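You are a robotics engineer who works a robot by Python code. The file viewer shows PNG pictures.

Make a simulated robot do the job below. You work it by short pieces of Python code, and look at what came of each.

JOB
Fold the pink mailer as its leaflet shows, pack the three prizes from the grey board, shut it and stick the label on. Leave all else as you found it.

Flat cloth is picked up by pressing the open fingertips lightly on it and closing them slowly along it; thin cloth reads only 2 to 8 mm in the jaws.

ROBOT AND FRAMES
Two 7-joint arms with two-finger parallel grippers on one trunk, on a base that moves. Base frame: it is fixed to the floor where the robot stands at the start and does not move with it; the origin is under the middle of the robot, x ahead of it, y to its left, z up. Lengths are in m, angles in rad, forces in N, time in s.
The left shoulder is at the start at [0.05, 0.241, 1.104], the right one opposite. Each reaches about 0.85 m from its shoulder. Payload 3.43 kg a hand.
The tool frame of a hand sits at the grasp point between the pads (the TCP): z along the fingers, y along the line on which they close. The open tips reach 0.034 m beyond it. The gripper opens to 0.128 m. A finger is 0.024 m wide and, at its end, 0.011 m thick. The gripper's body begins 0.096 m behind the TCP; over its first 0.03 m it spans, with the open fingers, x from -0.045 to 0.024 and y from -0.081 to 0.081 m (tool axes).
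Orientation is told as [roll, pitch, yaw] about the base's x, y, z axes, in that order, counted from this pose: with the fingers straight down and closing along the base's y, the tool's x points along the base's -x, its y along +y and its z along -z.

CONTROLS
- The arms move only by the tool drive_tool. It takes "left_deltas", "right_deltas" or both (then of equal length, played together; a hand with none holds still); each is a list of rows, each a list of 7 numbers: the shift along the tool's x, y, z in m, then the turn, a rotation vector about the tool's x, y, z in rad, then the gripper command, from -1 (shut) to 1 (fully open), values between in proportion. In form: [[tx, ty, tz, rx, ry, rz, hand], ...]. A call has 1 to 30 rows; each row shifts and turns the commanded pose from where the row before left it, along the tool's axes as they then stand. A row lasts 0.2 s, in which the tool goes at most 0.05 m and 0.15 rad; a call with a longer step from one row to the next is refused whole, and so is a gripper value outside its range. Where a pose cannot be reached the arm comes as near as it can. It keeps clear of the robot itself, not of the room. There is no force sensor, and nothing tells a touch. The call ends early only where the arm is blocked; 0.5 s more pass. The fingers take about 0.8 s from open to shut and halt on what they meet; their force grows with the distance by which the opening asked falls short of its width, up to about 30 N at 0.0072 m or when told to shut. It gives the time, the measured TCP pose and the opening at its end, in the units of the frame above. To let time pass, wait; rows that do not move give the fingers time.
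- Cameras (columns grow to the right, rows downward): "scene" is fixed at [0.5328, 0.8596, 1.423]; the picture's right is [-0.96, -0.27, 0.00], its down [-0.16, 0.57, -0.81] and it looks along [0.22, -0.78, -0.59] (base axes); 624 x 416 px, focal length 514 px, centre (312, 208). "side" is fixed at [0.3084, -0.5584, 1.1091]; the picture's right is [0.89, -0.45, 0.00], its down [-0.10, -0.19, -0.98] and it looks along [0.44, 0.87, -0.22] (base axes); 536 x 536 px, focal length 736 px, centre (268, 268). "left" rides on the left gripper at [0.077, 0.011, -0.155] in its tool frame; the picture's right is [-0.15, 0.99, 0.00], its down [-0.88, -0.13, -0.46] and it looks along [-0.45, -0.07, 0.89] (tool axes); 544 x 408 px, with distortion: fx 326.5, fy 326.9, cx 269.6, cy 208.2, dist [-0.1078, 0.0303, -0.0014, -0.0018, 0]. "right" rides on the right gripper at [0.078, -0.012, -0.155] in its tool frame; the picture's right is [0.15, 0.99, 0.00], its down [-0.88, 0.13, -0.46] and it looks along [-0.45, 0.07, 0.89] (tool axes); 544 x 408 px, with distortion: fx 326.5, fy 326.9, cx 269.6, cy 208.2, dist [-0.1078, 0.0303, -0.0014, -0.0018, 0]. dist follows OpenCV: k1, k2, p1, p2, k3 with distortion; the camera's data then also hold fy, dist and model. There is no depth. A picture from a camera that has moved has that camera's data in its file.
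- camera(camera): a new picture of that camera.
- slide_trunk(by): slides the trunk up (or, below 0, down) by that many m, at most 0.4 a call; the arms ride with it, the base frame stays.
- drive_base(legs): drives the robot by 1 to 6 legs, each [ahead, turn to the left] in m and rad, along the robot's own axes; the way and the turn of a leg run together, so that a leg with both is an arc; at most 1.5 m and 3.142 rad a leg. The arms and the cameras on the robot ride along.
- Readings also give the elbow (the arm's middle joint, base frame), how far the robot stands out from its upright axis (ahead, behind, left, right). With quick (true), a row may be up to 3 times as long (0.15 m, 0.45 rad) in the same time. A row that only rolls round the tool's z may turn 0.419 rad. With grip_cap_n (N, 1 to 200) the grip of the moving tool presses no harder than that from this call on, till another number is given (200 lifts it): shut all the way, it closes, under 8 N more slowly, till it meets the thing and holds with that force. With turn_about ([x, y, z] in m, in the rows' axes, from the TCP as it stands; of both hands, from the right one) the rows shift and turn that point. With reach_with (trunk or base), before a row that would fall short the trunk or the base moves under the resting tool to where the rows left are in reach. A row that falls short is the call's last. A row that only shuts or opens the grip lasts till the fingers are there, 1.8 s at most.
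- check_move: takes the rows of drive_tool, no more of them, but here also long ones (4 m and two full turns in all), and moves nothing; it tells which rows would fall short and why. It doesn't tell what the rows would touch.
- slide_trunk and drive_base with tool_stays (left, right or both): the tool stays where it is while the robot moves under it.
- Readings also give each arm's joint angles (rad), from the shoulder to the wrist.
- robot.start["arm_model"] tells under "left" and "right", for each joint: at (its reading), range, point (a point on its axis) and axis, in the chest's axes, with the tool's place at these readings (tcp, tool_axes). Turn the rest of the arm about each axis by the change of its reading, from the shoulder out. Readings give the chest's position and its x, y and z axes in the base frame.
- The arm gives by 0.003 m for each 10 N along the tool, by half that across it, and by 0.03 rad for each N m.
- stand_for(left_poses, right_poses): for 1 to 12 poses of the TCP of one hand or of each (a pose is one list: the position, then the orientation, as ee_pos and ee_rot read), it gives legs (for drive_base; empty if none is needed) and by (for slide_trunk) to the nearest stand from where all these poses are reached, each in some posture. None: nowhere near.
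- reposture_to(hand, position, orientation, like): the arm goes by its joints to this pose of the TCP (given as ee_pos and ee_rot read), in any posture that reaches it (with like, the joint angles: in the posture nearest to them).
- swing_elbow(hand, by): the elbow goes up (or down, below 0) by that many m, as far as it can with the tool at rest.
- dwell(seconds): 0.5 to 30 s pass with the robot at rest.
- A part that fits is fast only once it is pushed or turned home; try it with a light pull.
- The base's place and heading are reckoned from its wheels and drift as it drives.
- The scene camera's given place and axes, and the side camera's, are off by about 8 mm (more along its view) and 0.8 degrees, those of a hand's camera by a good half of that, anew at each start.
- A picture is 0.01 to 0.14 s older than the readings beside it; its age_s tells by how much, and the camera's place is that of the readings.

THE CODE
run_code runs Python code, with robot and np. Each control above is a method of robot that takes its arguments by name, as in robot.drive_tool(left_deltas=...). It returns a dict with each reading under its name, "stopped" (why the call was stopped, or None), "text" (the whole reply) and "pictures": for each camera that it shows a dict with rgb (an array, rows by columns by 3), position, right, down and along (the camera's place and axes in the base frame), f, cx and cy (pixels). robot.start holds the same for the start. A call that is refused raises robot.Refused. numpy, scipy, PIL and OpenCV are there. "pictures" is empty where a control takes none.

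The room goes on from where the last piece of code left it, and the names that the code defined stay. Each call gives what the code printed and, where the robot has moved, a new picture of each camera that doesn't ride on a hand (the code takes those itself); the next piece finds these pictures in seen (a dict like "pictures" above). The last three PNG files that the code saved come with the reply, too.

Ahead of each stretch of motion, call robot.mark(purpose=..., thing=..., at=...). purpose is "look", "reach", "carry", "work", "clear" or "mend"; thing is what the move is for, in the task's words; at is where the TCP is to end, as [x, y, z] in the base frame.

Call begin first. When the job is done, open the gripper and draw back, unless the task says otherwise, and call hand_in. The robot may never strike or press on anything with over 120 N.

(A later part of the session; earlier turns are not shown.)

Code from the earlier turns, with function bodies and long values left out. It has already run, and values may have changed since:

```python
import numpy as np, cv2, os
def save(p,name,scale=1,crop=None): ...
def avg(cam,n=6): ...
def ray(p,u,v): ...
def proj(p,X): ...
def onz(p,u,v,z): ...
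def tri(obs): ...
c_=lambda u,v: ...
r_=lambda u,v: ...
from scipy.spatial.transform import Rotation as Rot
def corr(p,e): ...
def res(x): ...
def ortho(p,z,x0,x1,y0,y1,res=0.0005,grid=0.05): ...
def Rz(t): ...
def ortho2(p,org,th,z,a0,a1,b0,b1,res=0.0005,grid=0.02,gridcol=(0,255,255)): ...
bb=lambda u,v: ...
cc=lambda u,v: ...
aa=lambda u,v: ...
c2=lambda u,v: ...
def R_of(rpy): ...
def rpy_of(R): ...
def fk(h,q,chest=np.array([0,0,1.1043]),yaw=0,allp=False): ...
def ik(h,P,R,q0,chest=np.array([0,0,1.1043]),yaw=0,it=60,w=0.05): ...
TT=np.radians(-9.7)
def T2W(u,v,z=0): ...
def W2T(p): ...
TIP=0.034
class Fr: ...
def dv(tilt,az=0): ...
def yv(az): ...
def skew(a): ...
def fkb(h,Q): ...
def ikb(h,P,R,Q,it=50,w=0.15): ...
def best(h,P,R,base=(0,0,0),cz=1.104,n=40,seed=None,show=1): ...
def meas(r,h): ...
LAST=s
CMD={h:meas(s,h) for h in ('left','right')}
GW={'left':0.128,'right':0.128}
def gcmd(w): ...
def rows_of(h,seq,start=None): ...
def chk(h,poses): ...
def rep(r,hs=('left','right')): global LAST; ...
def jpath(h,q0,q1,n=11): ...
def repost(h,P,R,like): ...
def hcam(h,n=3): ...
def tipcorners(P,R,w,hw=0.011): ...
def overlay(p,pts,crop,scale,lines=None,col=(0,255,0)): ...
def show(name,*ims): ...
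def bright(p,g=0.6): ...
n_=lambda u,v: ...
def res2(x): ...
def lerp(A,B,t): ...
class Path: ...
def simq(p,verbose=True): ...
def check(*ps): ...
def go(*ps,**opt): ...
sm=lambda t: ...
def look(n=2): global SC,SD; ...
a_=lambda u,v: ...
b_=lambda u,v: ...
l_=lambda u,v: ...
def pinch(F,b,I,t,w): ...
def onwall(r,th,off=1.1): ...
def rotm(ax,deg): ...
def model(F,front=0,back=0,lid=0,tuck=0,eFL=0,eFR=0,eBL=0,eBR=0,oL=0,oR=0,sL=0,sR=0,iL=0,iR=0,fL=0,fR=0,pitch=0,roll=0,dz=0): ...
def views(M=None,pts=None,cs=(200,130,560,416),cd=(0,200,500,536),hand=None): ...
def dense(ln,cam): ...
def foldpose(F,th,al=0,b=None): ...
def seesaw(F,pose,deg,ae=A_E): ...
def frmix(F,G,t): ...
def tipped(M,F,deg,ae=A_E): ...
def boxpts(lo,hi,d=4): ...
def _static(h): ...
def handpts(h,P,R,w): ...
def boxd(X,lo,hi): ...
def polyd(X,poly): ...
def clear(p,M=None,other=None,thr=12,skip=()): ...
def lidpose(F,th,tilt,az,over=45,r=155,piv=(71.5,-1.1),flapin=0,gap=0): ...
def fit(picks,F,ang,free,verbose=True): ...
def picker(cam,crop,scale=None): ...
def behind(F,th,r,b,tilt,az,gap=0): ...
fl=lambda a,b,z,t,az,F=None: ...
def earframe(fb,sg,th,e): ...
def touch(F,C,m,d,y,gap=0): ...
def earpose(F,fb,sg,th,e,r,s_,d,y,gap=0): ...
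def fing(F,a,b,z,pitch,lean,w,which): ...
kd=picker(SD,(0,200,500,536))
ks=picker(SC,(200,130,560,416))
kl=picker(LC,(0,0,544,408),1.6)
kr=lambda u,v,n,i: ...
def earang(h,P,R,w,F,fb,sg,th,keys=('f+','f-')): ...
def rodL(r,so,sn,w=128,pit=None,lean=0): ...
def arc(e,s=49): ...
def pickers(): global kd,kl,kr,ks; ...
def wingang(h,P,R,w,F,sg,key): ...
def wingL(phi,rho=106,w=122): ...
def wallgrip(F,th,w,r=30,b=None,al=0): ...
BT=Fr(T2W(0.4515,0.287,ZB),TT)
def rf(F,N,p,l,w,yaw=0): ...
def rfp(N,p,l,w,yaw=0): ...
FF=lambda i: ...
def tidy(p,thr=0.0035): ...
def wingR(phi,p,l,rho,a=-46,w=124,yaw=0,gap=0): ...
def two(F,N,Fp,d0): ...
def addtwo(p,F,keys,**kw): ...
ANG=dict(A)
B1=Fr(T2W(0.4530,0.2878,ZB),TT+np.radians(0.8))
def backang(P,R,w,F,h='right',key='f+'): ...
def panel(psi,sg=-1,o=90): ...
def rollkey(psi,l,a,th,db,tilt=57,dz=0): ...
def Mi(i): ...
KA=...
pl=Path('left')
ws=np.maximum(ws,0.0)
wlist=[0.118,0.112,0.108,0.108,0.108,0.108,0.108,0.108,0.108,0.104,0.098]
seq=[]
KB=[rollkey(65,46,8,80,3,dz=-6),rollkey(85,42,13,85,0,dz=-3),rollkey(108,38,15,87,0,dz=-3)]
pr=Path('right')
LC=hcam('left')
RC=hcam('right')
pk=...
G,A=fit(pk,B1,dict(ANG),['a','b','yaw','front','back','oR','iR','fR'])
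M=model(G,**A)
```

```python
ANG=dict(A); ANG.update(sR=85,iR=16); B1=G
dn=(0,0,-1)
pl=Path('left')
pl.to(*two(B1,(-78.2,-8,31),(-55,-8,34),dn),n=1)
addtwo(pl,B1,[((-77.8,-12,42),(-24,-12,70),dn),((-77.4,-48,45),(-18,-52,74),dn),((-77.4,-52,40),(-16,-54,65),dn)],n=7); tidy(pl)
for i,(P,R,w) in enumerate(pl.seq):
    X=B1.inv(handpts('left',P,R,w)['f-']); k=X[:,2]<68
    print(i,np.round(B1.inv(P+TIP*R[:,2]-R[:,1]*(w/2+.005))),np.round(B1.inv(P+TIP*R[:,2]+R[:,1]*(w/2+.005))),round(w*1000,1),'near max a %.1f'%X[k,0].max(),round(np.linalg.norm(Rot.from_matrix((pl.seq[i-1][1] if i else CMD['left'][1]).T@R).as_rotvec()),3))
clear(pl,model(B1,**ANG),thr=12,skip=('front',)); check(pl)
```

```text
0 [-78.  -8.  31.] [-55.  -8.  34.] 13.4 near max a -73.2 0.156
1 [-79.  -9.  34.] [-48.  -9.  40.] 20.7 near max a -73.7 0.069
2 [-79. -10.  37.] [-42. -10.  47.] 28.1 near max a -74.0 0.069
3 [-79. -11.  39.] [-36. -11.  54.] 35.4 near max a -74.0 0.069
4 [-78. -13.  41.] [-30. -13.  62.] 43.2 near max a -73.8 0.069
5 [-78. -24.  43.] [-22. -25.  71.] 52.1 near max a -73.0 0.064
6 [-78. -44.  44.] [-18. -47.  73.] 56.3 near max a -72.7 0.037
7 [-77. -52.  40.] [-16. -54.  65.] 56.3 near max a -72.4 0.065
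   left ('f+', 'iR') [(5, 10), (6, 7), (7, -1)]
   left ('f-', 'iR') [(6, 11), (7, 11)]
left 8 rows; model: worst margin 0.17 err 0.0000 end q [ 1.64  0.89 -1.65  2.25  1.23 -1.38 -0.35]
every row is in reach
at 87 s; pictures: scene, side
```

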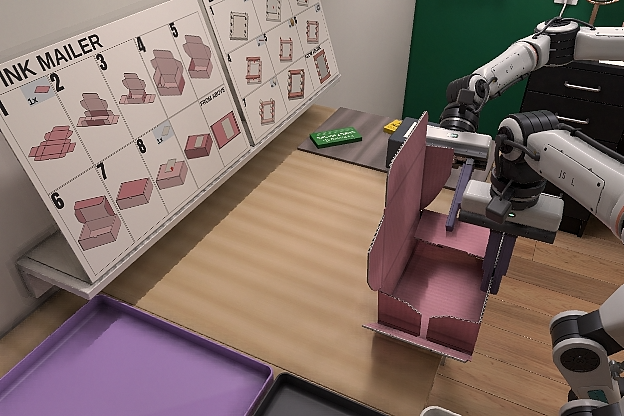

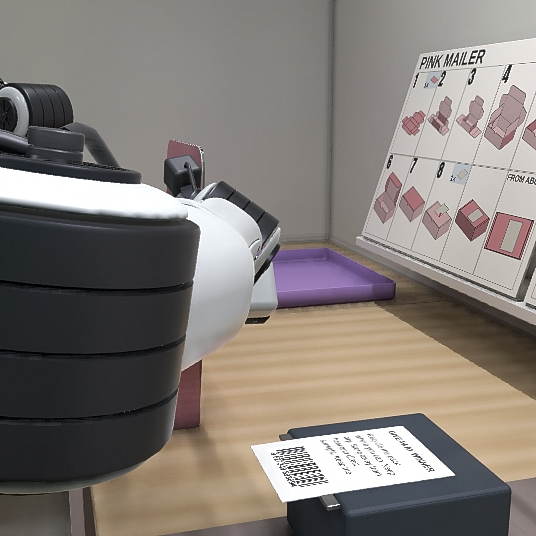

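```python
def lead(p,first=False):
    "the opening is ordered one row early"
    ws=[s[2] for s in p.seq]; seq=[(P,R,ws[min(i+1,len(ws)-1)]) for i,(P,R,w) in enumerate(p.seq)]
    if first: seq=[(*CMD[p.h],ws[0])]+seq
    p.seq=seq; p.cur=seq[-1]; return p
pl=Path('left')
pl.to(*two(B1,(-78.2,-8,30),(-59.5,-8,31),dn),n=1)
addtwo(pl,B1,[((-77.2,-12,42),(-24,-12,70),dn),((-77.4,-48,45),(-18,-52,75),dn),((-77.4,-52,40),(-16,-54,64),dn)],n=7); tidy(pl); lead(pl,True)
print([round(s[2]*1000,1) for s in pl.seq])
robot.mark(purpose='reach',thing='right inner wall of the pink mailer',at=[float(x) for x in pl.cur[0]])
r=go(pl)
look(); LC=hcam('left'); RC=hcam('right')
views(model(B1,**ANG),hand=[LC,RC])
```

```text
[np.float64(8.7), np.float64(16.7), np.float64(24.7), np.float64(32.7), np.float64(41.1), np.float64(50.8), np.float64(56.0), np.float64(56.0), np.float64(56.0)]
left t 89.9 err mm [ 0.3  2.  -0.2] rot [-0.004  0.005 -0.006] open 0.0559 q [ 1.73  0.88 -1.74  2.24  1.28 -1.33 -0.36]
right t 89.9 err mm [ 1.1 -2.2 -0.9] rot [-0.001  0.004 -0.003] open 0.0566 q [ 1.4   0.4  -1.58  1.44 -1.12  0.61 -0.68]
chest [-0.0008, 0.0002, 1.1038]
at 90 s; pictures: scene, side, a.png, b.png, c.png
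```

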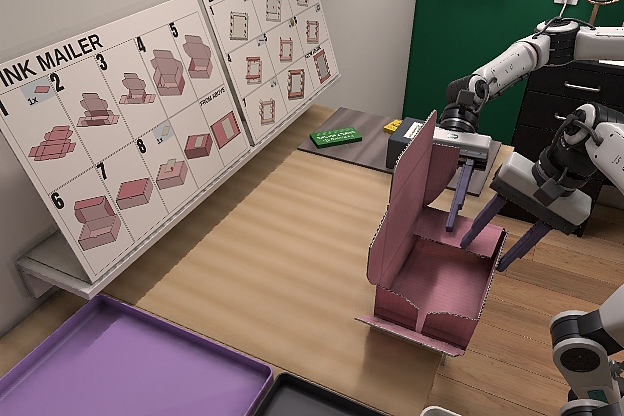

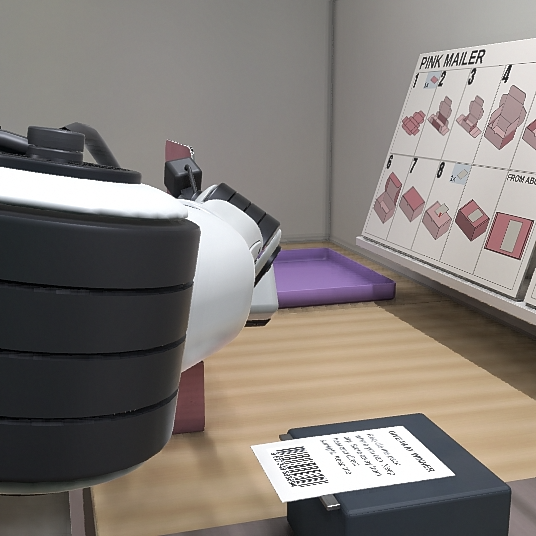

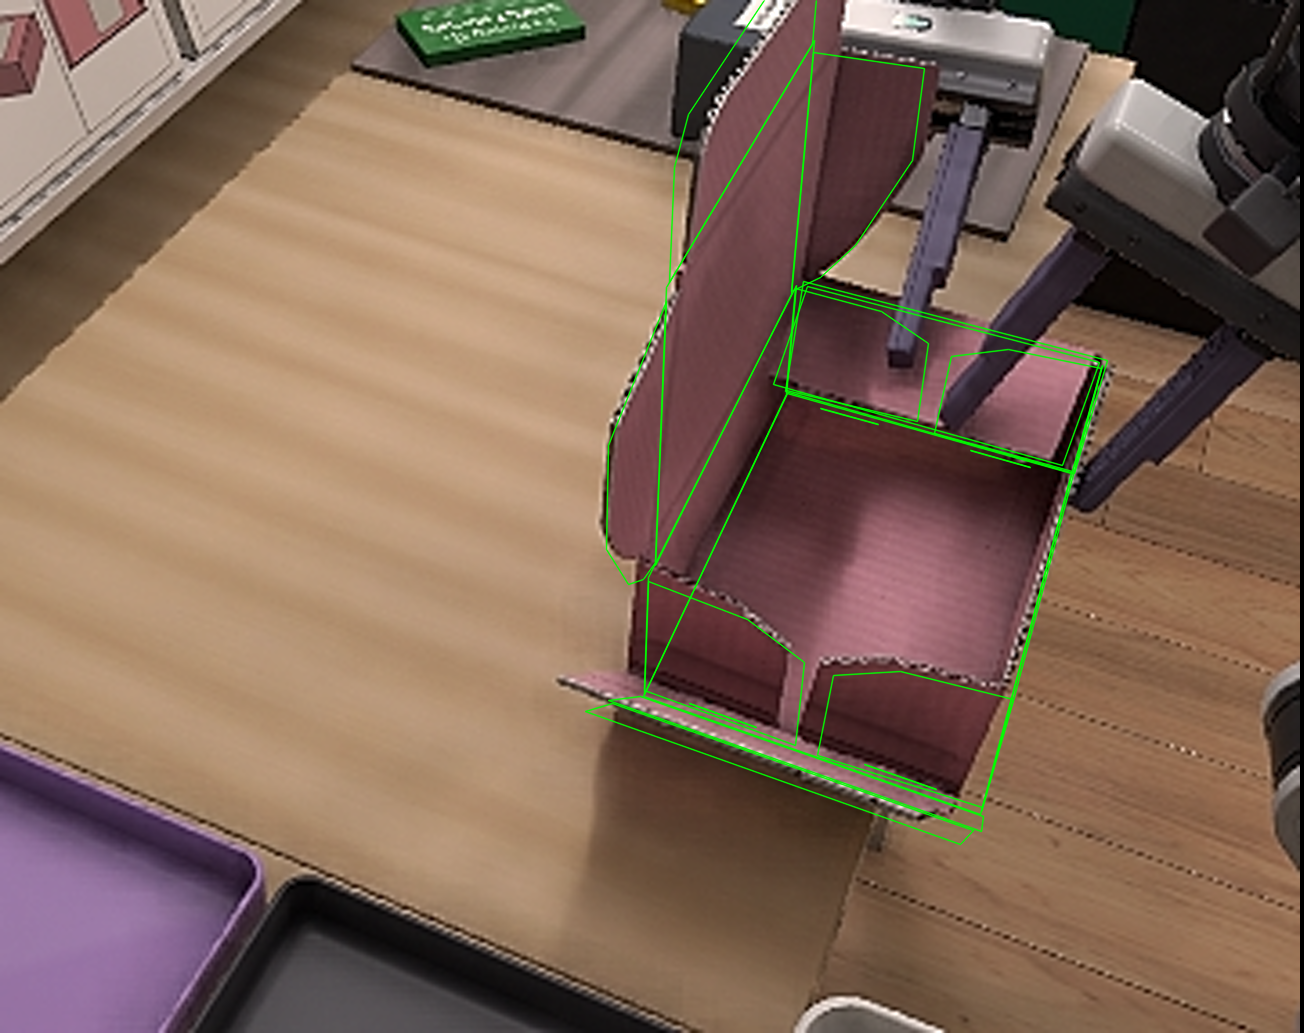

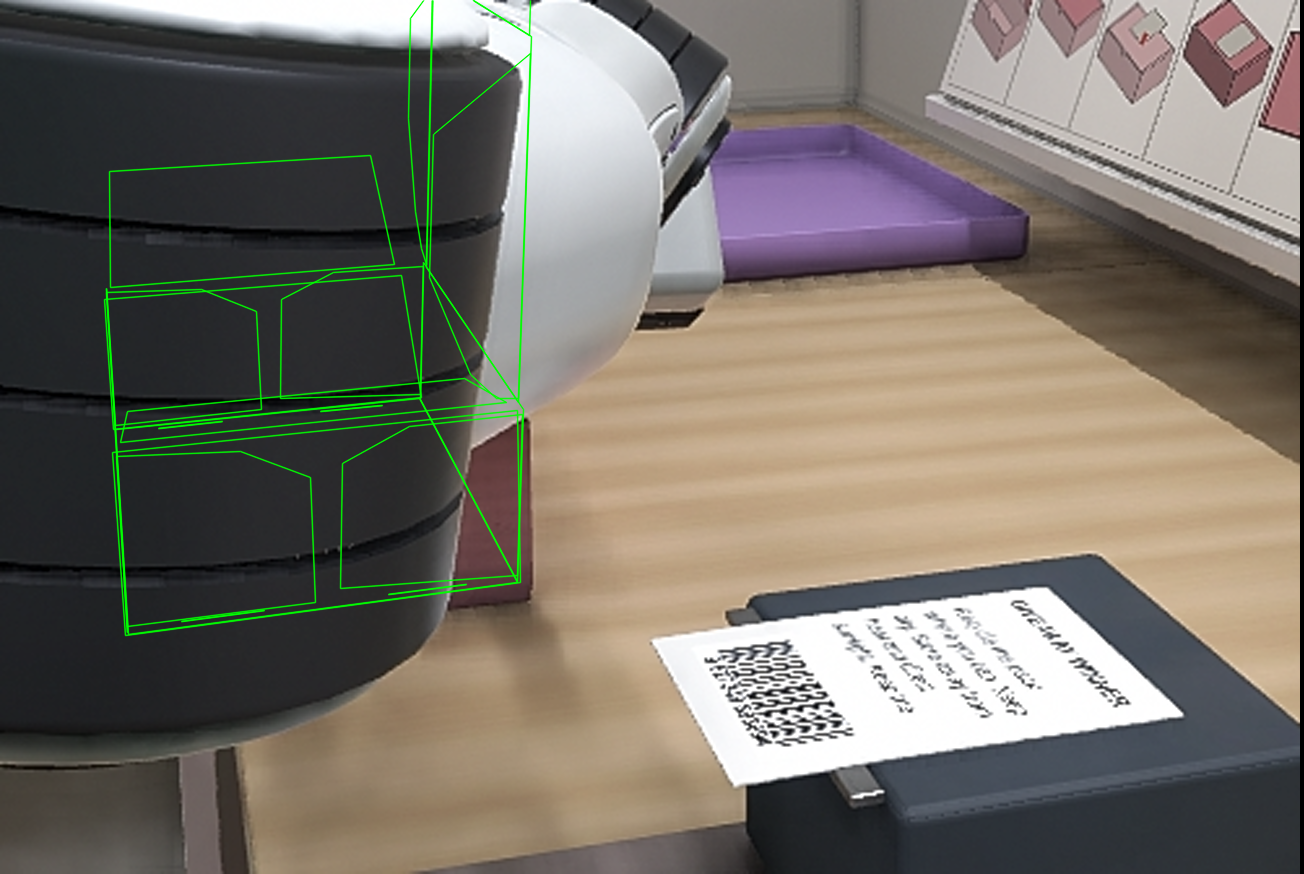

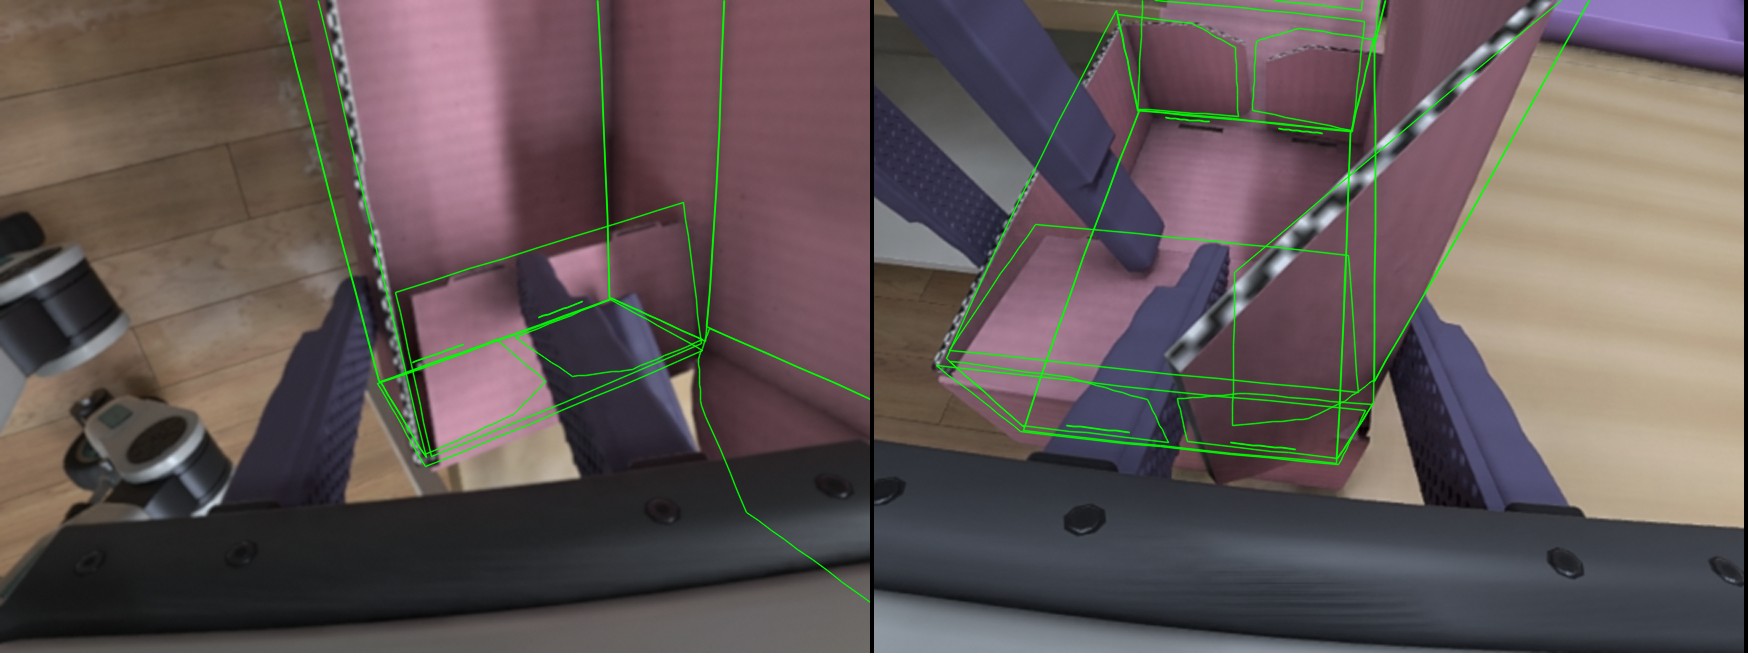

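```python
pickers()
pk=[kr(1179,127,'slotL-1',1),kr(1336,145,'slotL1',1),kr(1047,236,'iR',3),kr(938,376,'oR',3),kr(1340,486,'oR',1),kr(1120,25,'front',2),
    kl(413,297,'iR',3),kl(683,220,'iR',2),ks(684,272,'lid',2),ks(609,420,'fL',4),ks(638,560,'back',2),ks(1003,684,'front',2),ks(561,681,'iL',2),ks(771,376,'iR',2),ks(936,64,'fR',4),ks(1110,363,'front',3),
    kd(530,600,'oR',1),kd(528,420,'back',3)]
G,A=fit(pk,B1,dict(ANG),['a','b','yaw','front','back','oR','iR','fR','oL','lid'])
print(W2T(G.c),np.degrees(G.th-TT)); B1=G; ANG=A
M=model(G,**A); print(np.round(B1.inv(M['iR']),1))
def tips(h,F=None,cmd=True):
    F=F or B1; P,R=CMD[h] if cmd else meas(LAST,h); w=GW[h]
    return np.round(F.inv(P+TIP*R[:,2]-R[:,1]*(w/2+.005)),1),np.round(F.inv(P+TIP*R[:,2]+R[:,1]*(w/2+.005)),1)
print(tips('left'),tips('right'),backang(*CMD['right'],GW['right'],B1))
views(M,hand=[LC,RC])
```

```text
{'a': 6.1, 'b': -8.2, 'yaw': -2.1, 'front': 85.3, 'back': 88.6, 'oR': 90.3, 'iR': 16.9, 'fR': 38.4, 'oL': 44.5, 'lid': 2.0} res px [1.5 0.3 2.  0.4 1.6 5.6 3.5 1.5 1.2 1.3 1.8 0.7 0.9 0.8 0.9 0.8 2.6 0.9]
[0.4598 0.2794 0.8022] -1.2558760271166538
[[ -69.5 -106.7   70.4]
 [  69.5 -106.7   70.4]
 [  66.   -40.7   56.1]
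 [ -66.   -40.7   56.1]
 [ -69.5 -106.7   70.4]]
(array([-81.8, -46.9,  40. ]), array([-20.4, -46.6,  64. ])) (array([ 10.4, -58.9,  73.3]), array([ 76.9, -56.5,  70.3])) (np.float64(90.8), 62)
at 90 s; pictures: a.png, b.png, c.png
```

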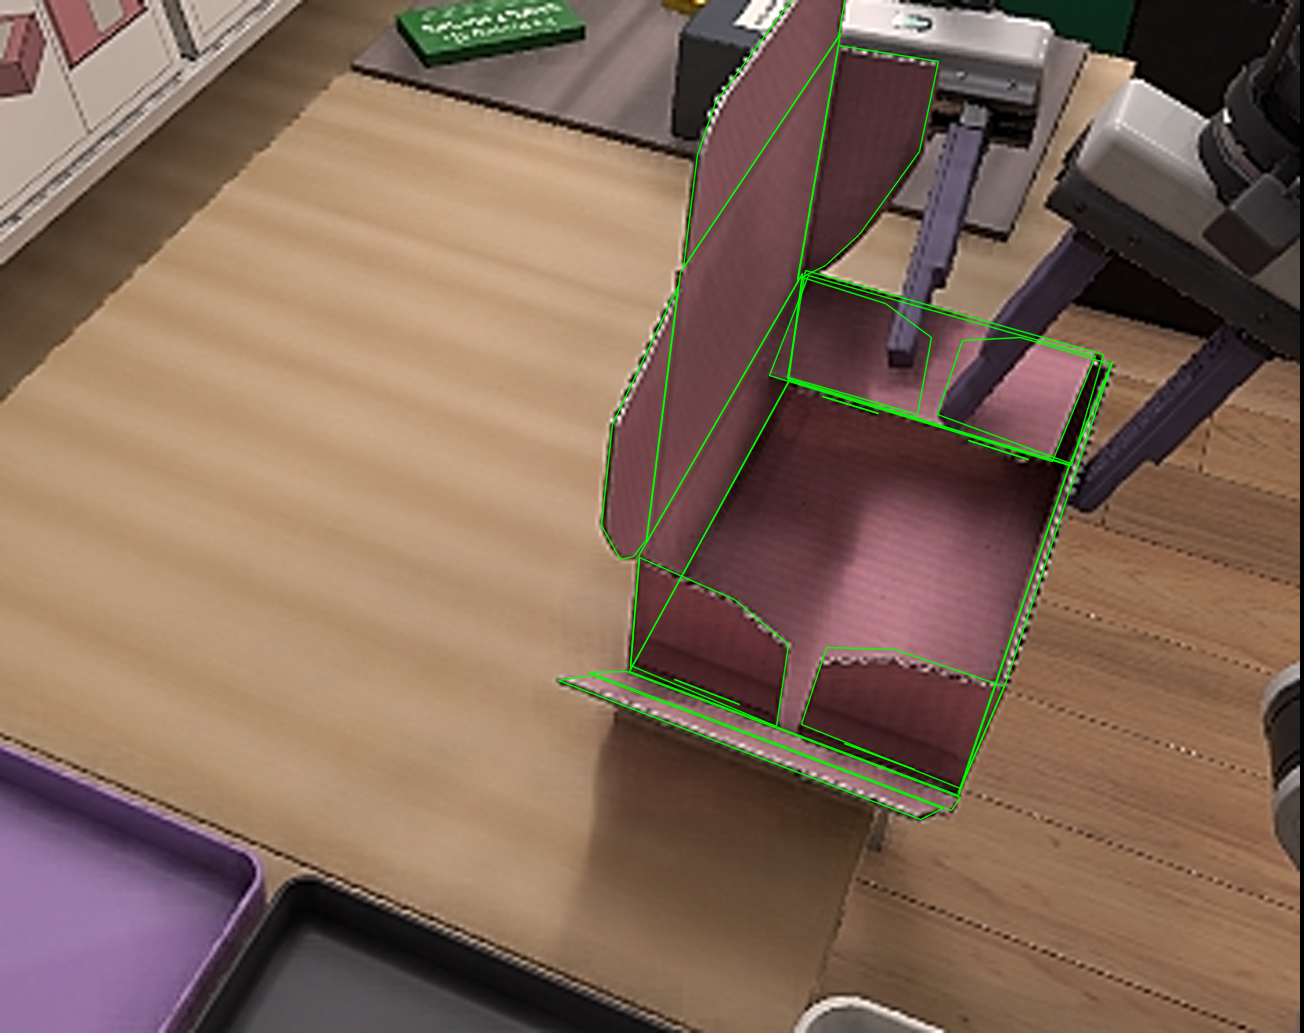

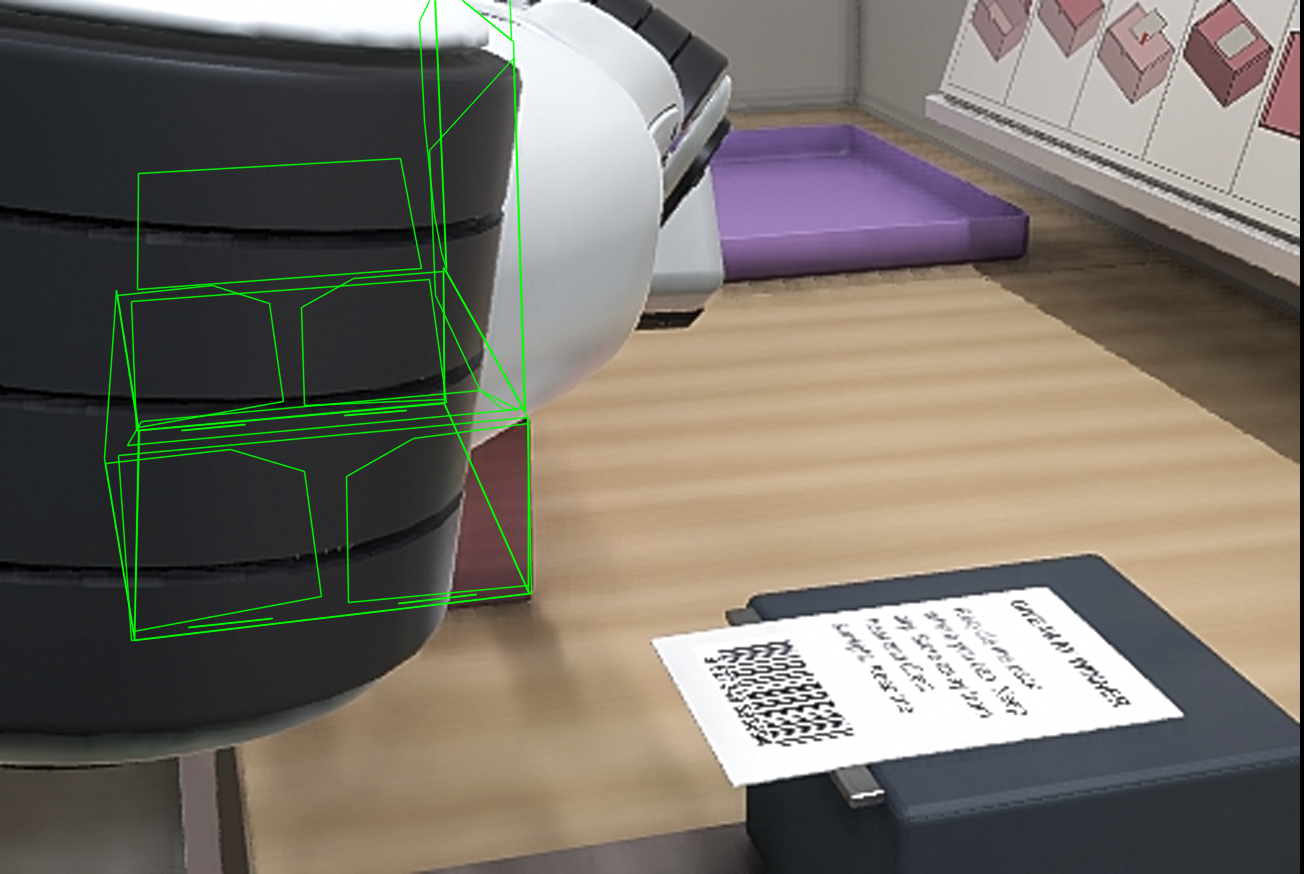

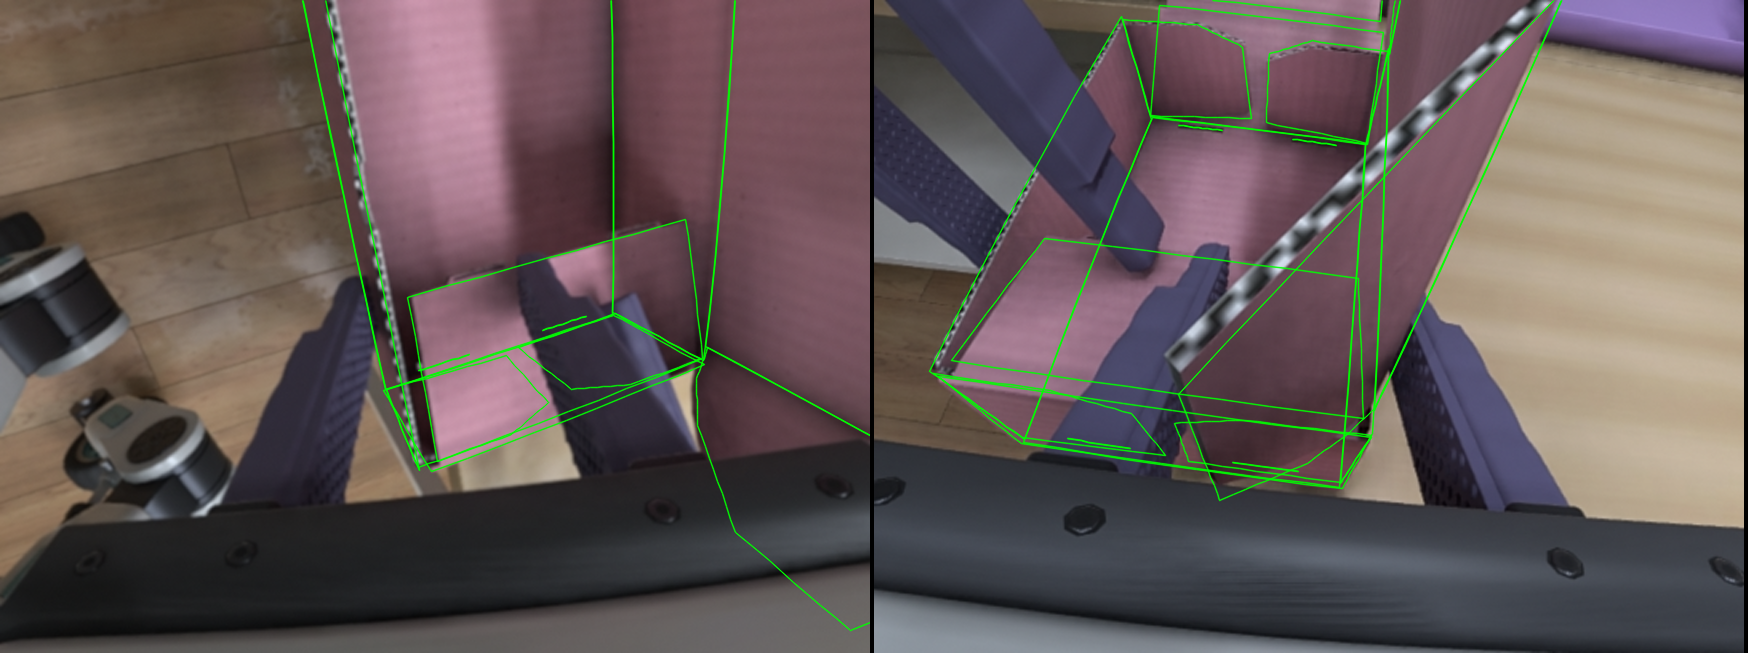

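```python
def rkey(N,db,th,dz=0,tilt=57):
    N=np.array(N,float); Fp=np.array([82.,N[1]+db,N[2]+dz])
    for _ in range(5):
        (P,R),w=two(B1,N,Fp,dv(tilt,90)); t,r_=backang(P,R,w,B1); Fp[0]+=np.radians(t-th)*r_
    return N,Fp,dv(tilt,90)
def lkey(psi,l=45,aF=-12,pit=None,aW=-72.9,lean=0,push=0,sg=-1):
    p=np.radians(psi); ap=np.array([0,sg*107.,70.]); u=np.array([0,-sg*np.sin(p),np.cos(p)]); m=np.array([0,sg*np.cos(p),np.sin(p)])
    pit=np.interp(psi,[100,140,170],[20,12,6]) if pit is None else pit
    Fp=ap+l*u+(aF,-sg*12,2); d0=dv(lean,90*sg)
    for _ in range(4):
        N=np.array([aW-5,Fp[1],Fp[2]-(aF-aW+5)*np.tan(np.radians(pit))])
        (P,R),w=two(B1,N,Fp,d0); X=B1.inv(handpts('left',P,R,w)['f+'])-ap; k=(X@u>0)&(X@u<68)
        Fp=Fp+m*(1.1-push-(X[k]@m).min())
    return N,Fp,d0
pr=Path('right')
KR=[rkey((8,-82,82),6,89,-6),rkey((2,-126,86),27,88,-16),rkey((-6,-126,52),27,88,-4),rkey((-8,-121.3,42),24,88,0)]
addtwo(pr,B1,KR,n=8); tidy(pr)
pl=Path('left'); addtwo(pl,B1,[lkey(105,40,aF=-19,aW=-74)],n=2); pl.wait(5)
addtwo(pl,B1,[lkey(120,43,aF=-16,aW=-73.5),lkey(140,45,aF=-12,aW=-73.5),lkey(160,45,aF=-10,aW=-73.5)],n=5); tidy(pl)
for i,(P,R,w) in enumerate(pr.seq): print('R',i,np.round(B1.inv(P+TIP*R[:,2]-R[:,1]*(w/2+.005))),np.round(B1.inv(P+TIP*R[:,2]+R[:,1]*(w/2+.005))),round(w*1000,1),backang(P,R,w,B1),round(np.linalg.norm(Rot.from_matrix((pr.seq[i-1][1] if i else CMD['right'][1]).T@R).as_rotvec()),3))
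for i,(P,R,w) in enumerate(pl.seq): print('L',i,np.round(B1.inv(P+TIP*R[:,2]-R[:,1]*(w/2+.005))),np.round(B1.inv(P+TIP*R[:,2]+R[:,1]*(w/2+.005))),round(w*1000,1))
Mn=model(B1,**dict(ANG,iR=19))
clear(pr,Mn,other=pl,thr=8,skip=('back','lid')); clear(pl,Mn,other=pr,thr=8,skip=('iR','front')); check(pl,pr)
```

```text
R 0 [  8. -77.  80.] [ 79. -71.  74.] 60.6 (np.float64(89.4), 66) 0.054
R 1 [  8. -90.  82.] [ 78. -80.  75.] 60.6 (np.float64(89.9), 66) 0.061
R 2 [   5. -100.   84.] [ 80. -86.  74.] 67.0 (np.float64(88.3), 85) 0.061
R 3 [   5. -110.   84.] [ 79. -92.  72.] 67.0 (np.float64(89.1), 84) 0.061
R 4 [   1. -122.   80.] [ 80. -97.  67.] 74.3 (np.float64(88.0), 79) 0.059
R 5 [  -3. -126.   67.] [ 81. -99.  57.] 78.3 (np.float64(87.9), 69) 0.054
R 6 [  -6. -125.   53.] [ 82. -98.  49.] 82.2 (np.float64(87.3), 60) 0.061
R 7 [  -8. -121.   42.] [ 81. -97.  42.] 82.2 (np.float64(88.0), 53) 0.06
L 0 [-81. -52.  41.] [-19. -51.  63.] 56.0
L 1 [-80. -56.  41.] [-18. -56.  63.] 56.0
L 2 [-80. -56.  41.] [-18. -56.  63.] 56.0
L 3 [-80. -56.  41.] [-18. -56.  63.] 56.0
L 4 [-80. -56.  41.] [-18. -56.  63.] 56.0
L 5 [-80. -56.  41.] [-18. -56.  63.] 56.0
L 6 [-80. -56.  41.] [-18. -56.  63.] 56.0
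L 7 [-79. -57.  35.] [-16. -57.  54.] 56.0
L 8 [-78. -60.  30.] [-15. -60.  46.] 56.0
L 9 [-78. -65.  25.] [-13. -65.  39.] 56.0
L 10 [-77. -72.  22.] [-12. -72.  34.] 56.0
L 11 [-77. -79.  21.] [-12. -79.  30.] 56.0
   right ('f+', 'iR') [(0, 4), (1, 3), (2, 5), (3, 4), (4, 6), (5, 5)]
   right ('f+', 'fR') [(0, 2), (1, 1), (2, 3), (3, 2), (4, 3), (5, 4), (6, 6)]
   right ('f-', 'iR') [(0, 4), (1, 3), (2, 1), (3, 8)]
   right ('f-', 'fR') [(1, 7), (2, 8), (3, 7)]
   right ('f+', 'oR') [(2, 8), (3, 5), (4, 5), (5, 5), (6, 6), (7, 6)]
   right ('f-', 'oR') [(2, 6), (3, 4), (5, 8), (6, 4), (7, 0)]
   right ('f+', 'eBR') [(3, 4), (4, 4), (5, 4), (6, 6), (7, 5)]
   right ('f-', 'eFR') [(7, 3)]
left 12 rows; model: worst margin 0.30 err 0.0000 end q [ 1.62  0.67 -1.66  1.97  1.46 -1.44 -0.45]
right 8 rows; model: worst margin 0.77 err 0.0000 end q [ 1.25  0.44 -1.41  1.33 -1.02  0.9  -1.1 ]
every row is in reach
at 90 s; pictures: scene, side
```

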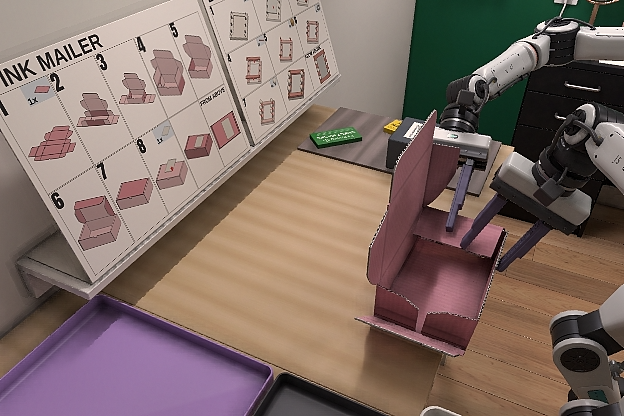

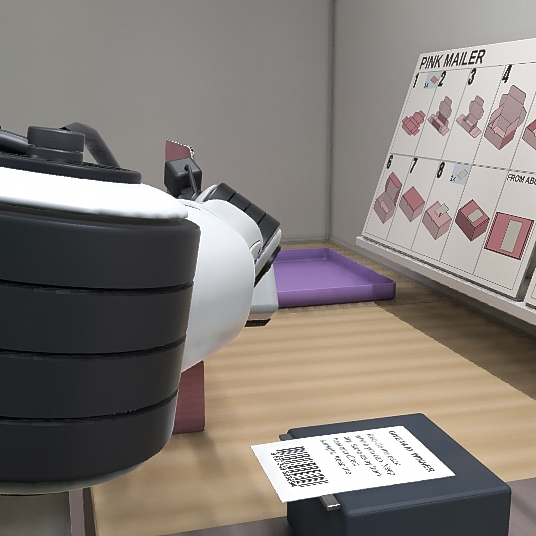

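```python
pr=Path('right')
KR=[rkey((8,-80,86),6,88.5,-10),rkey((2,-127,91),28,88,-20),rkey((-8,-127,52),28,88,-4),rkey((-12,-121.3,42),24,88,0)]
addtwo(pr,B1,KR,n=8); tidy(pr); lead(pr)
pl=Path('left'); addtwo(pl,B1,[lkey(106,40,aF=-19,aW=-74.5)],n=2); pl.wait(6)
addtwo(pl,B1,[lkey(120,43,aF=-16.5,aW=-74,pit=16),lkey(140,45,aF=-14,aW=-74,pit=9),lkey(160,45,aF=-13,aW=-73.8,pit=1)],n=5)
def fixw(p,w,keep=-1,i0=0):
    "hold the opening at w, keeping one finger on its planned way"
    p.seq=p.seq[:i0]+[(P+keep*R[:,1]*(w0-w)/2,R,w) for P,R,w0 in p.seq[i0:]]; p.cur=p.seq[-1]; return p
fixw(pl,GW['left'])
for i,(P,R,w) in enumerate(pl.seq): print('L',i,np.round(B1.inv(P+TIP*R[:,2]-R[:,1]*(w/2+.005))),np.round(B1.inv(P+TIP*R[:,2]+R[:,1]*(w/2+.005))),round(w*1000,1))
print([round(s[2]*1000) for s in pr.seq])
clear(pl,Mn,other=pr,thr=8,skip=('iR','front'))
robot.mark(purpose='work',thing='right inner wall of the pink mailer',at=[float(x) for x in pl.cur[0]])
r=go(pl,pr)
look(); LC=hcam('left'); RC=hcam('right')
ANG.update(front=89,back=88,oR=90,sR=88,iR=72,lid=1,fR=42)
views(model(B1,**ANG),hand=[LC,RC])
```

```text
L 0 [-81. -52.  41.] [-19. -51.  63.] 56.0
L 1 [-80. -56.  41.] [-17. -56.  62.] 56.0
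L 2 [-80. -56.  41.] [-17. -56.  62.] 56.0
L 3 [-80. -56.  41.] [-17. -56.  62.] 56.0
L 4 [-80. -56.  41.] [-17. -56.  62.] 56.0
L 5 [-80. -56.  41.] [-17. -56.  62.] 56.0
L 6 [-80. -56.  41.] [-17. -56.  62.] 56.0
L 7 [-80. -56.  41.] [-17. -56.  62.] 56.0
L 8 [-79. -59.  33.] [-15. -59.  50.] 56.0
L 9 [-79. -63.  30.] [-14. -63.  43.] 56.0
L 10 [-79. -68.  28.] [-14. -68.  37.] 56.0
L 11 [-79. -73.  28.] [-13. -73.  33.] 56.0
L 12 [-79. -79.  29.] [-13. -79.  30.] 56.0
[65, 65, 71, 77, 80, 86, 86, 86]
left t 92.9 err mm [-0.7  3.4 -1.3] rot [0.004 0.006 0.   ] open 0.0567 q [ 1.68  0.62 -1.71  1.84  1.62 -1.47 -0.55]
right t 92.9 err mm [ 1.3 -3.6  1. ] rot [0.001 0.002 0.004] open 0.0869 q [ 1.27  0.46 -1.44  1.34 -1.    0.88 -1.1 ]
chest [-0.0008, 0.0001, 1.1037]
at 93 s; pictures: scene, side, a.png, b.png, c.png
```

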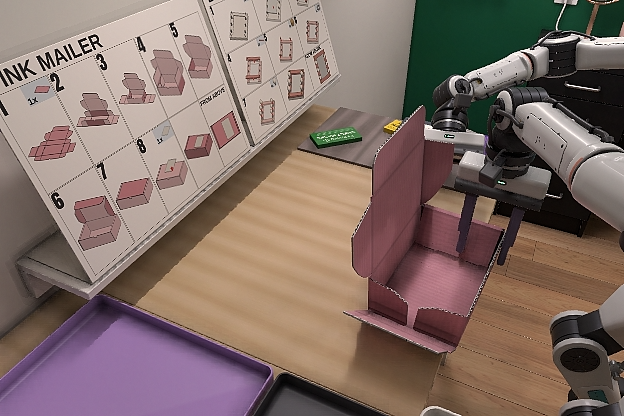

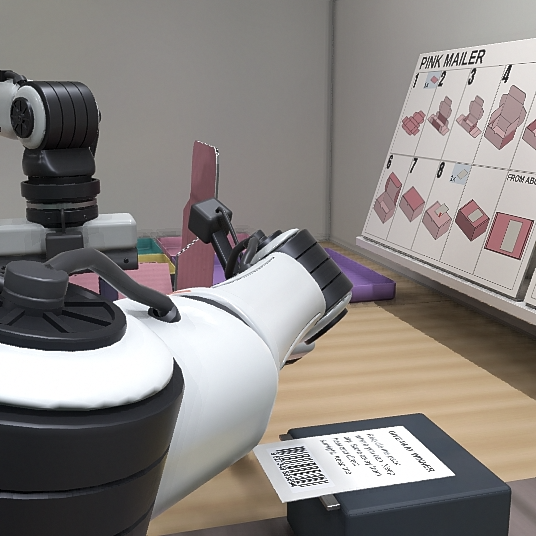

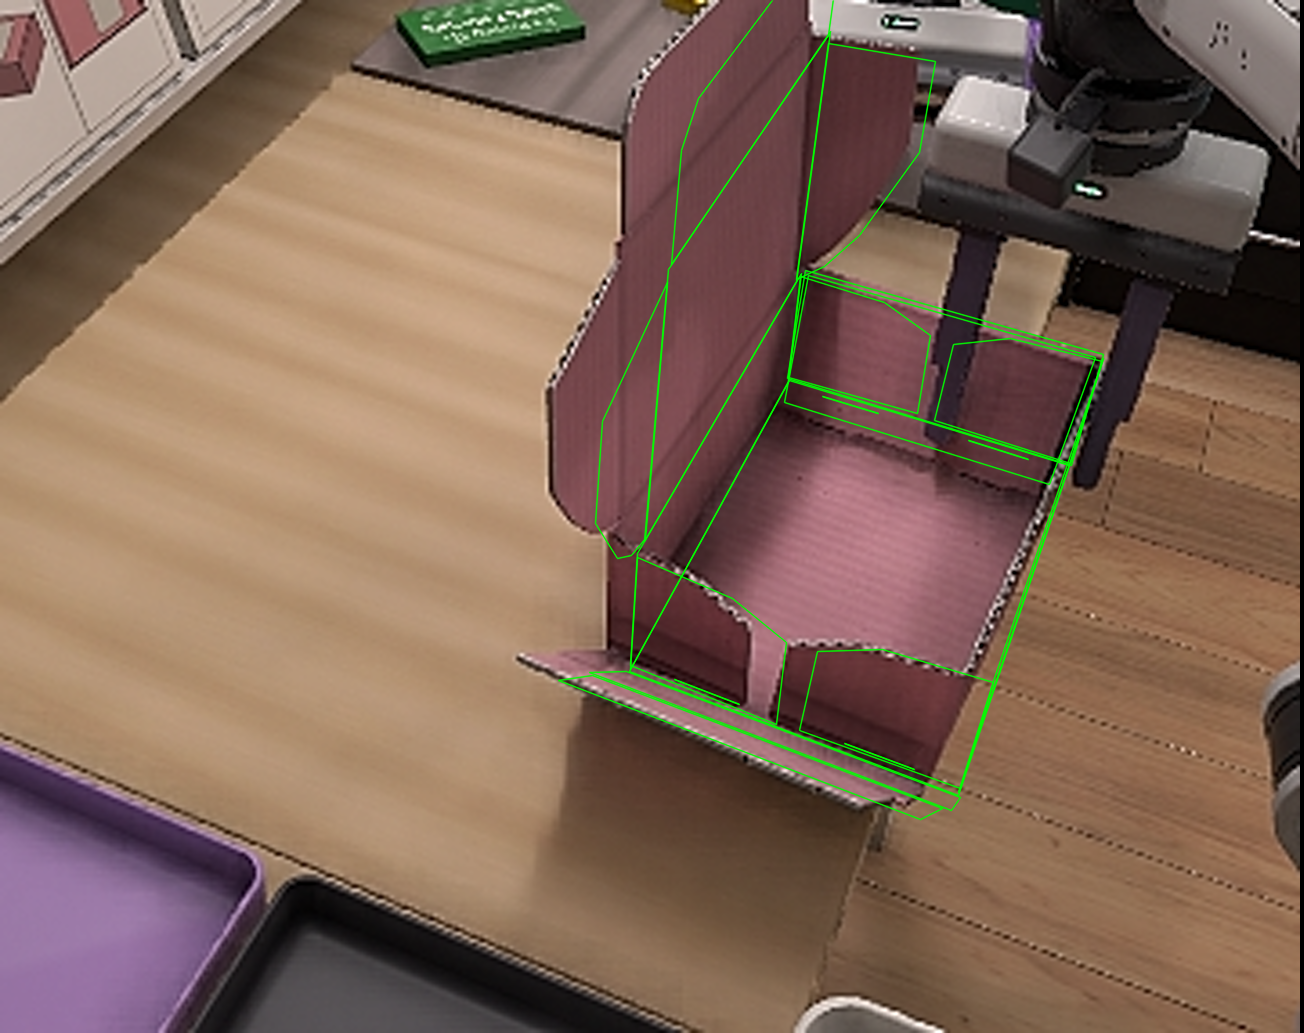

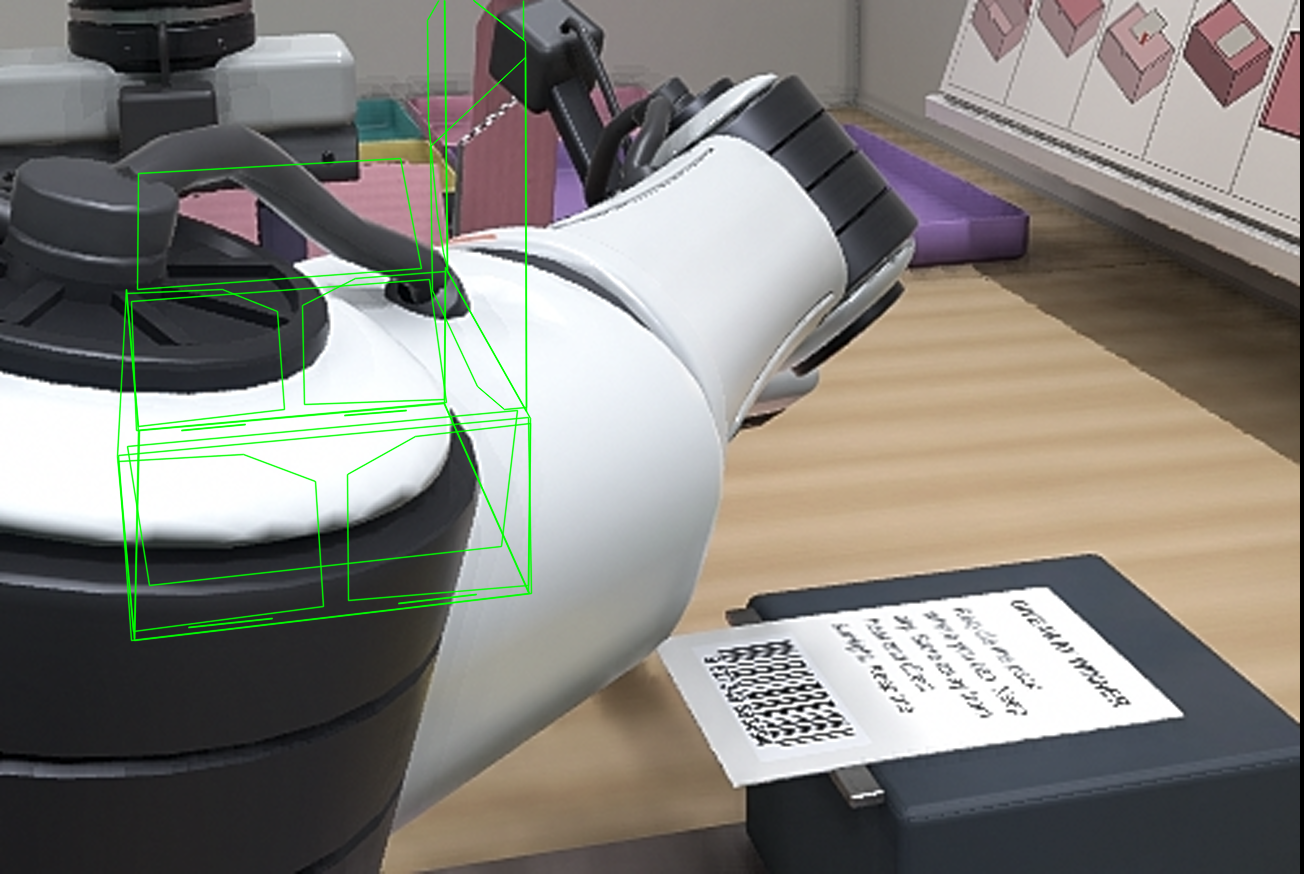

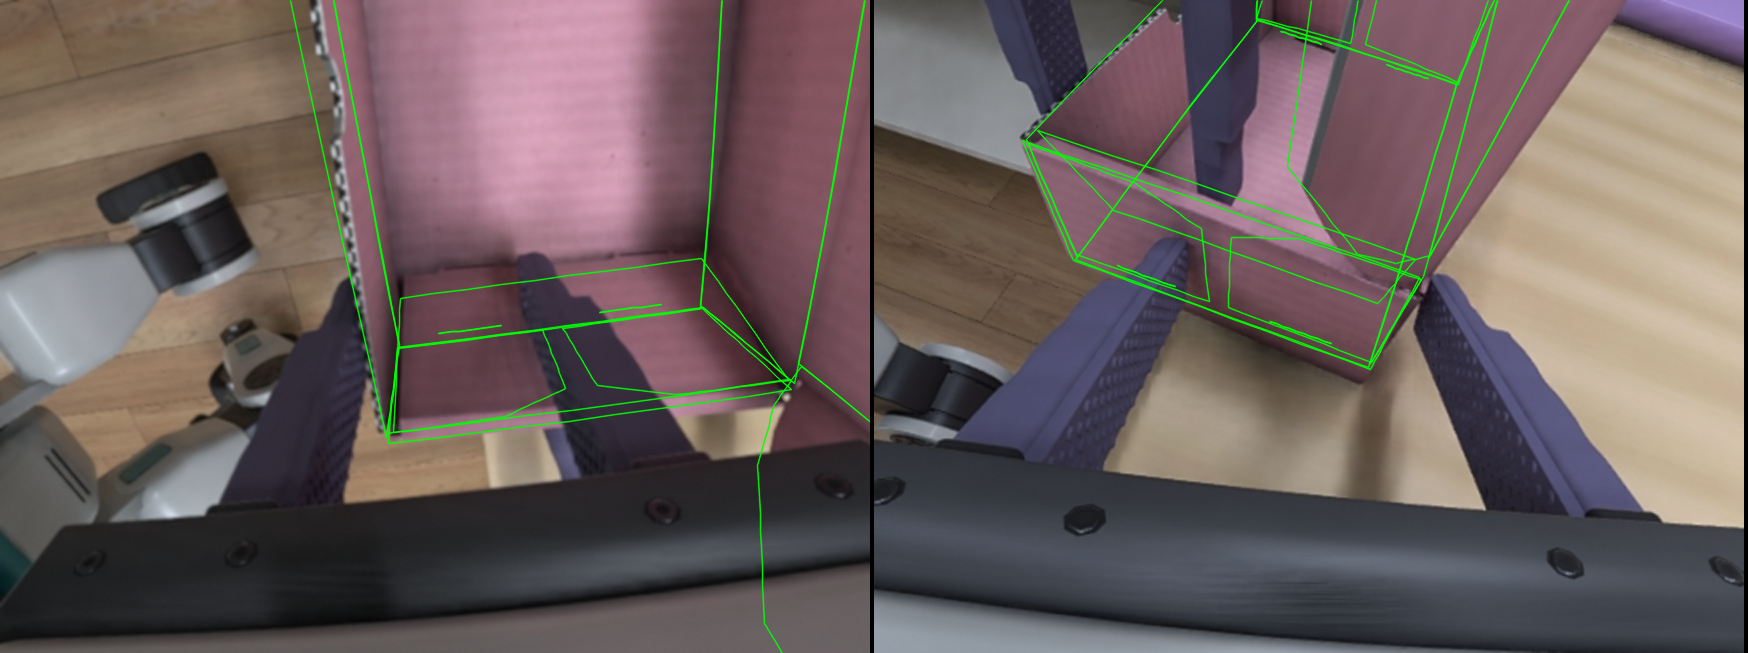

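```python
pickers()
pk=[kl(402,277,'iR',3),kl(703,254,'iR',2),kl(388,432,'oR',3),kr(1024,143,'oR',3),kr(1072,259,'oR',0),kr(1361,383,'oR',1),kr(1420,298,'oR',2),
    ks(619,243,'lid',2),ks(551,386,'fL',4),ks(607,534,'back',2),ks(968,673,'front',2),ks(518,657,'iL',2),ks(917,49,'fR',4),ks(1100,360,'front',3),ks(777,409,'iR',2),ks(1042,497,'iR',3),ks(609,648,'back',1)]
G,A=fit(pk,B1,dict(ANG),['a','b','yaw','front','back','oR','iR','fR','oL','lid','roll'])
print(W2T(G.c),np.degrees(G.th-TT))
M=model(G,**A); print(np.round(G.inv(M['iR']),1))
print(tips('left',G,False),tips('right',G,False),backang(*meas(LAST,'right'),GW['right'],G))
views(M,hand=[LC,RC]); save(LC,'b.png',3.5,(190,110,540,300))
```

```text
{'a': 5.9, 'b': -2.5, 'yaw': -3.0, 'front': 88.1, 'back': 84.1, 'oR': 90.6, 'iR': 64.1, 'fR': 39.0, 'oL': 42.5, 'lid': 2.0, 'roll': 0.8} res px [1.3 3.5 3.4 1.4 2.3 2.8 4.9 1.7 1.2 2.  1.8 0.3 0.2 1.1 2.4 1.6 0.6]
[0.4657 0.2768 0.8022] -4.250996136768244
[[ -69.5 -107.2   68.6]
 [  69.5 -107.2   68.6]
 [  66.   -75.4    9. ]
 [ -66.   -75.4    9. ]
 [ -69.5 -107.2   68.6]]
(array([-82.3, -77.8,  27.6]), array([-16.4, -74.4,  28.4])) (array([  -9.7, -123. ,   43.1]), array([ 81.8, -93.8,  42.9])) (np.float64(87.4), 54)
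at 93 s; pictures: a.png, c.png, b.png
```

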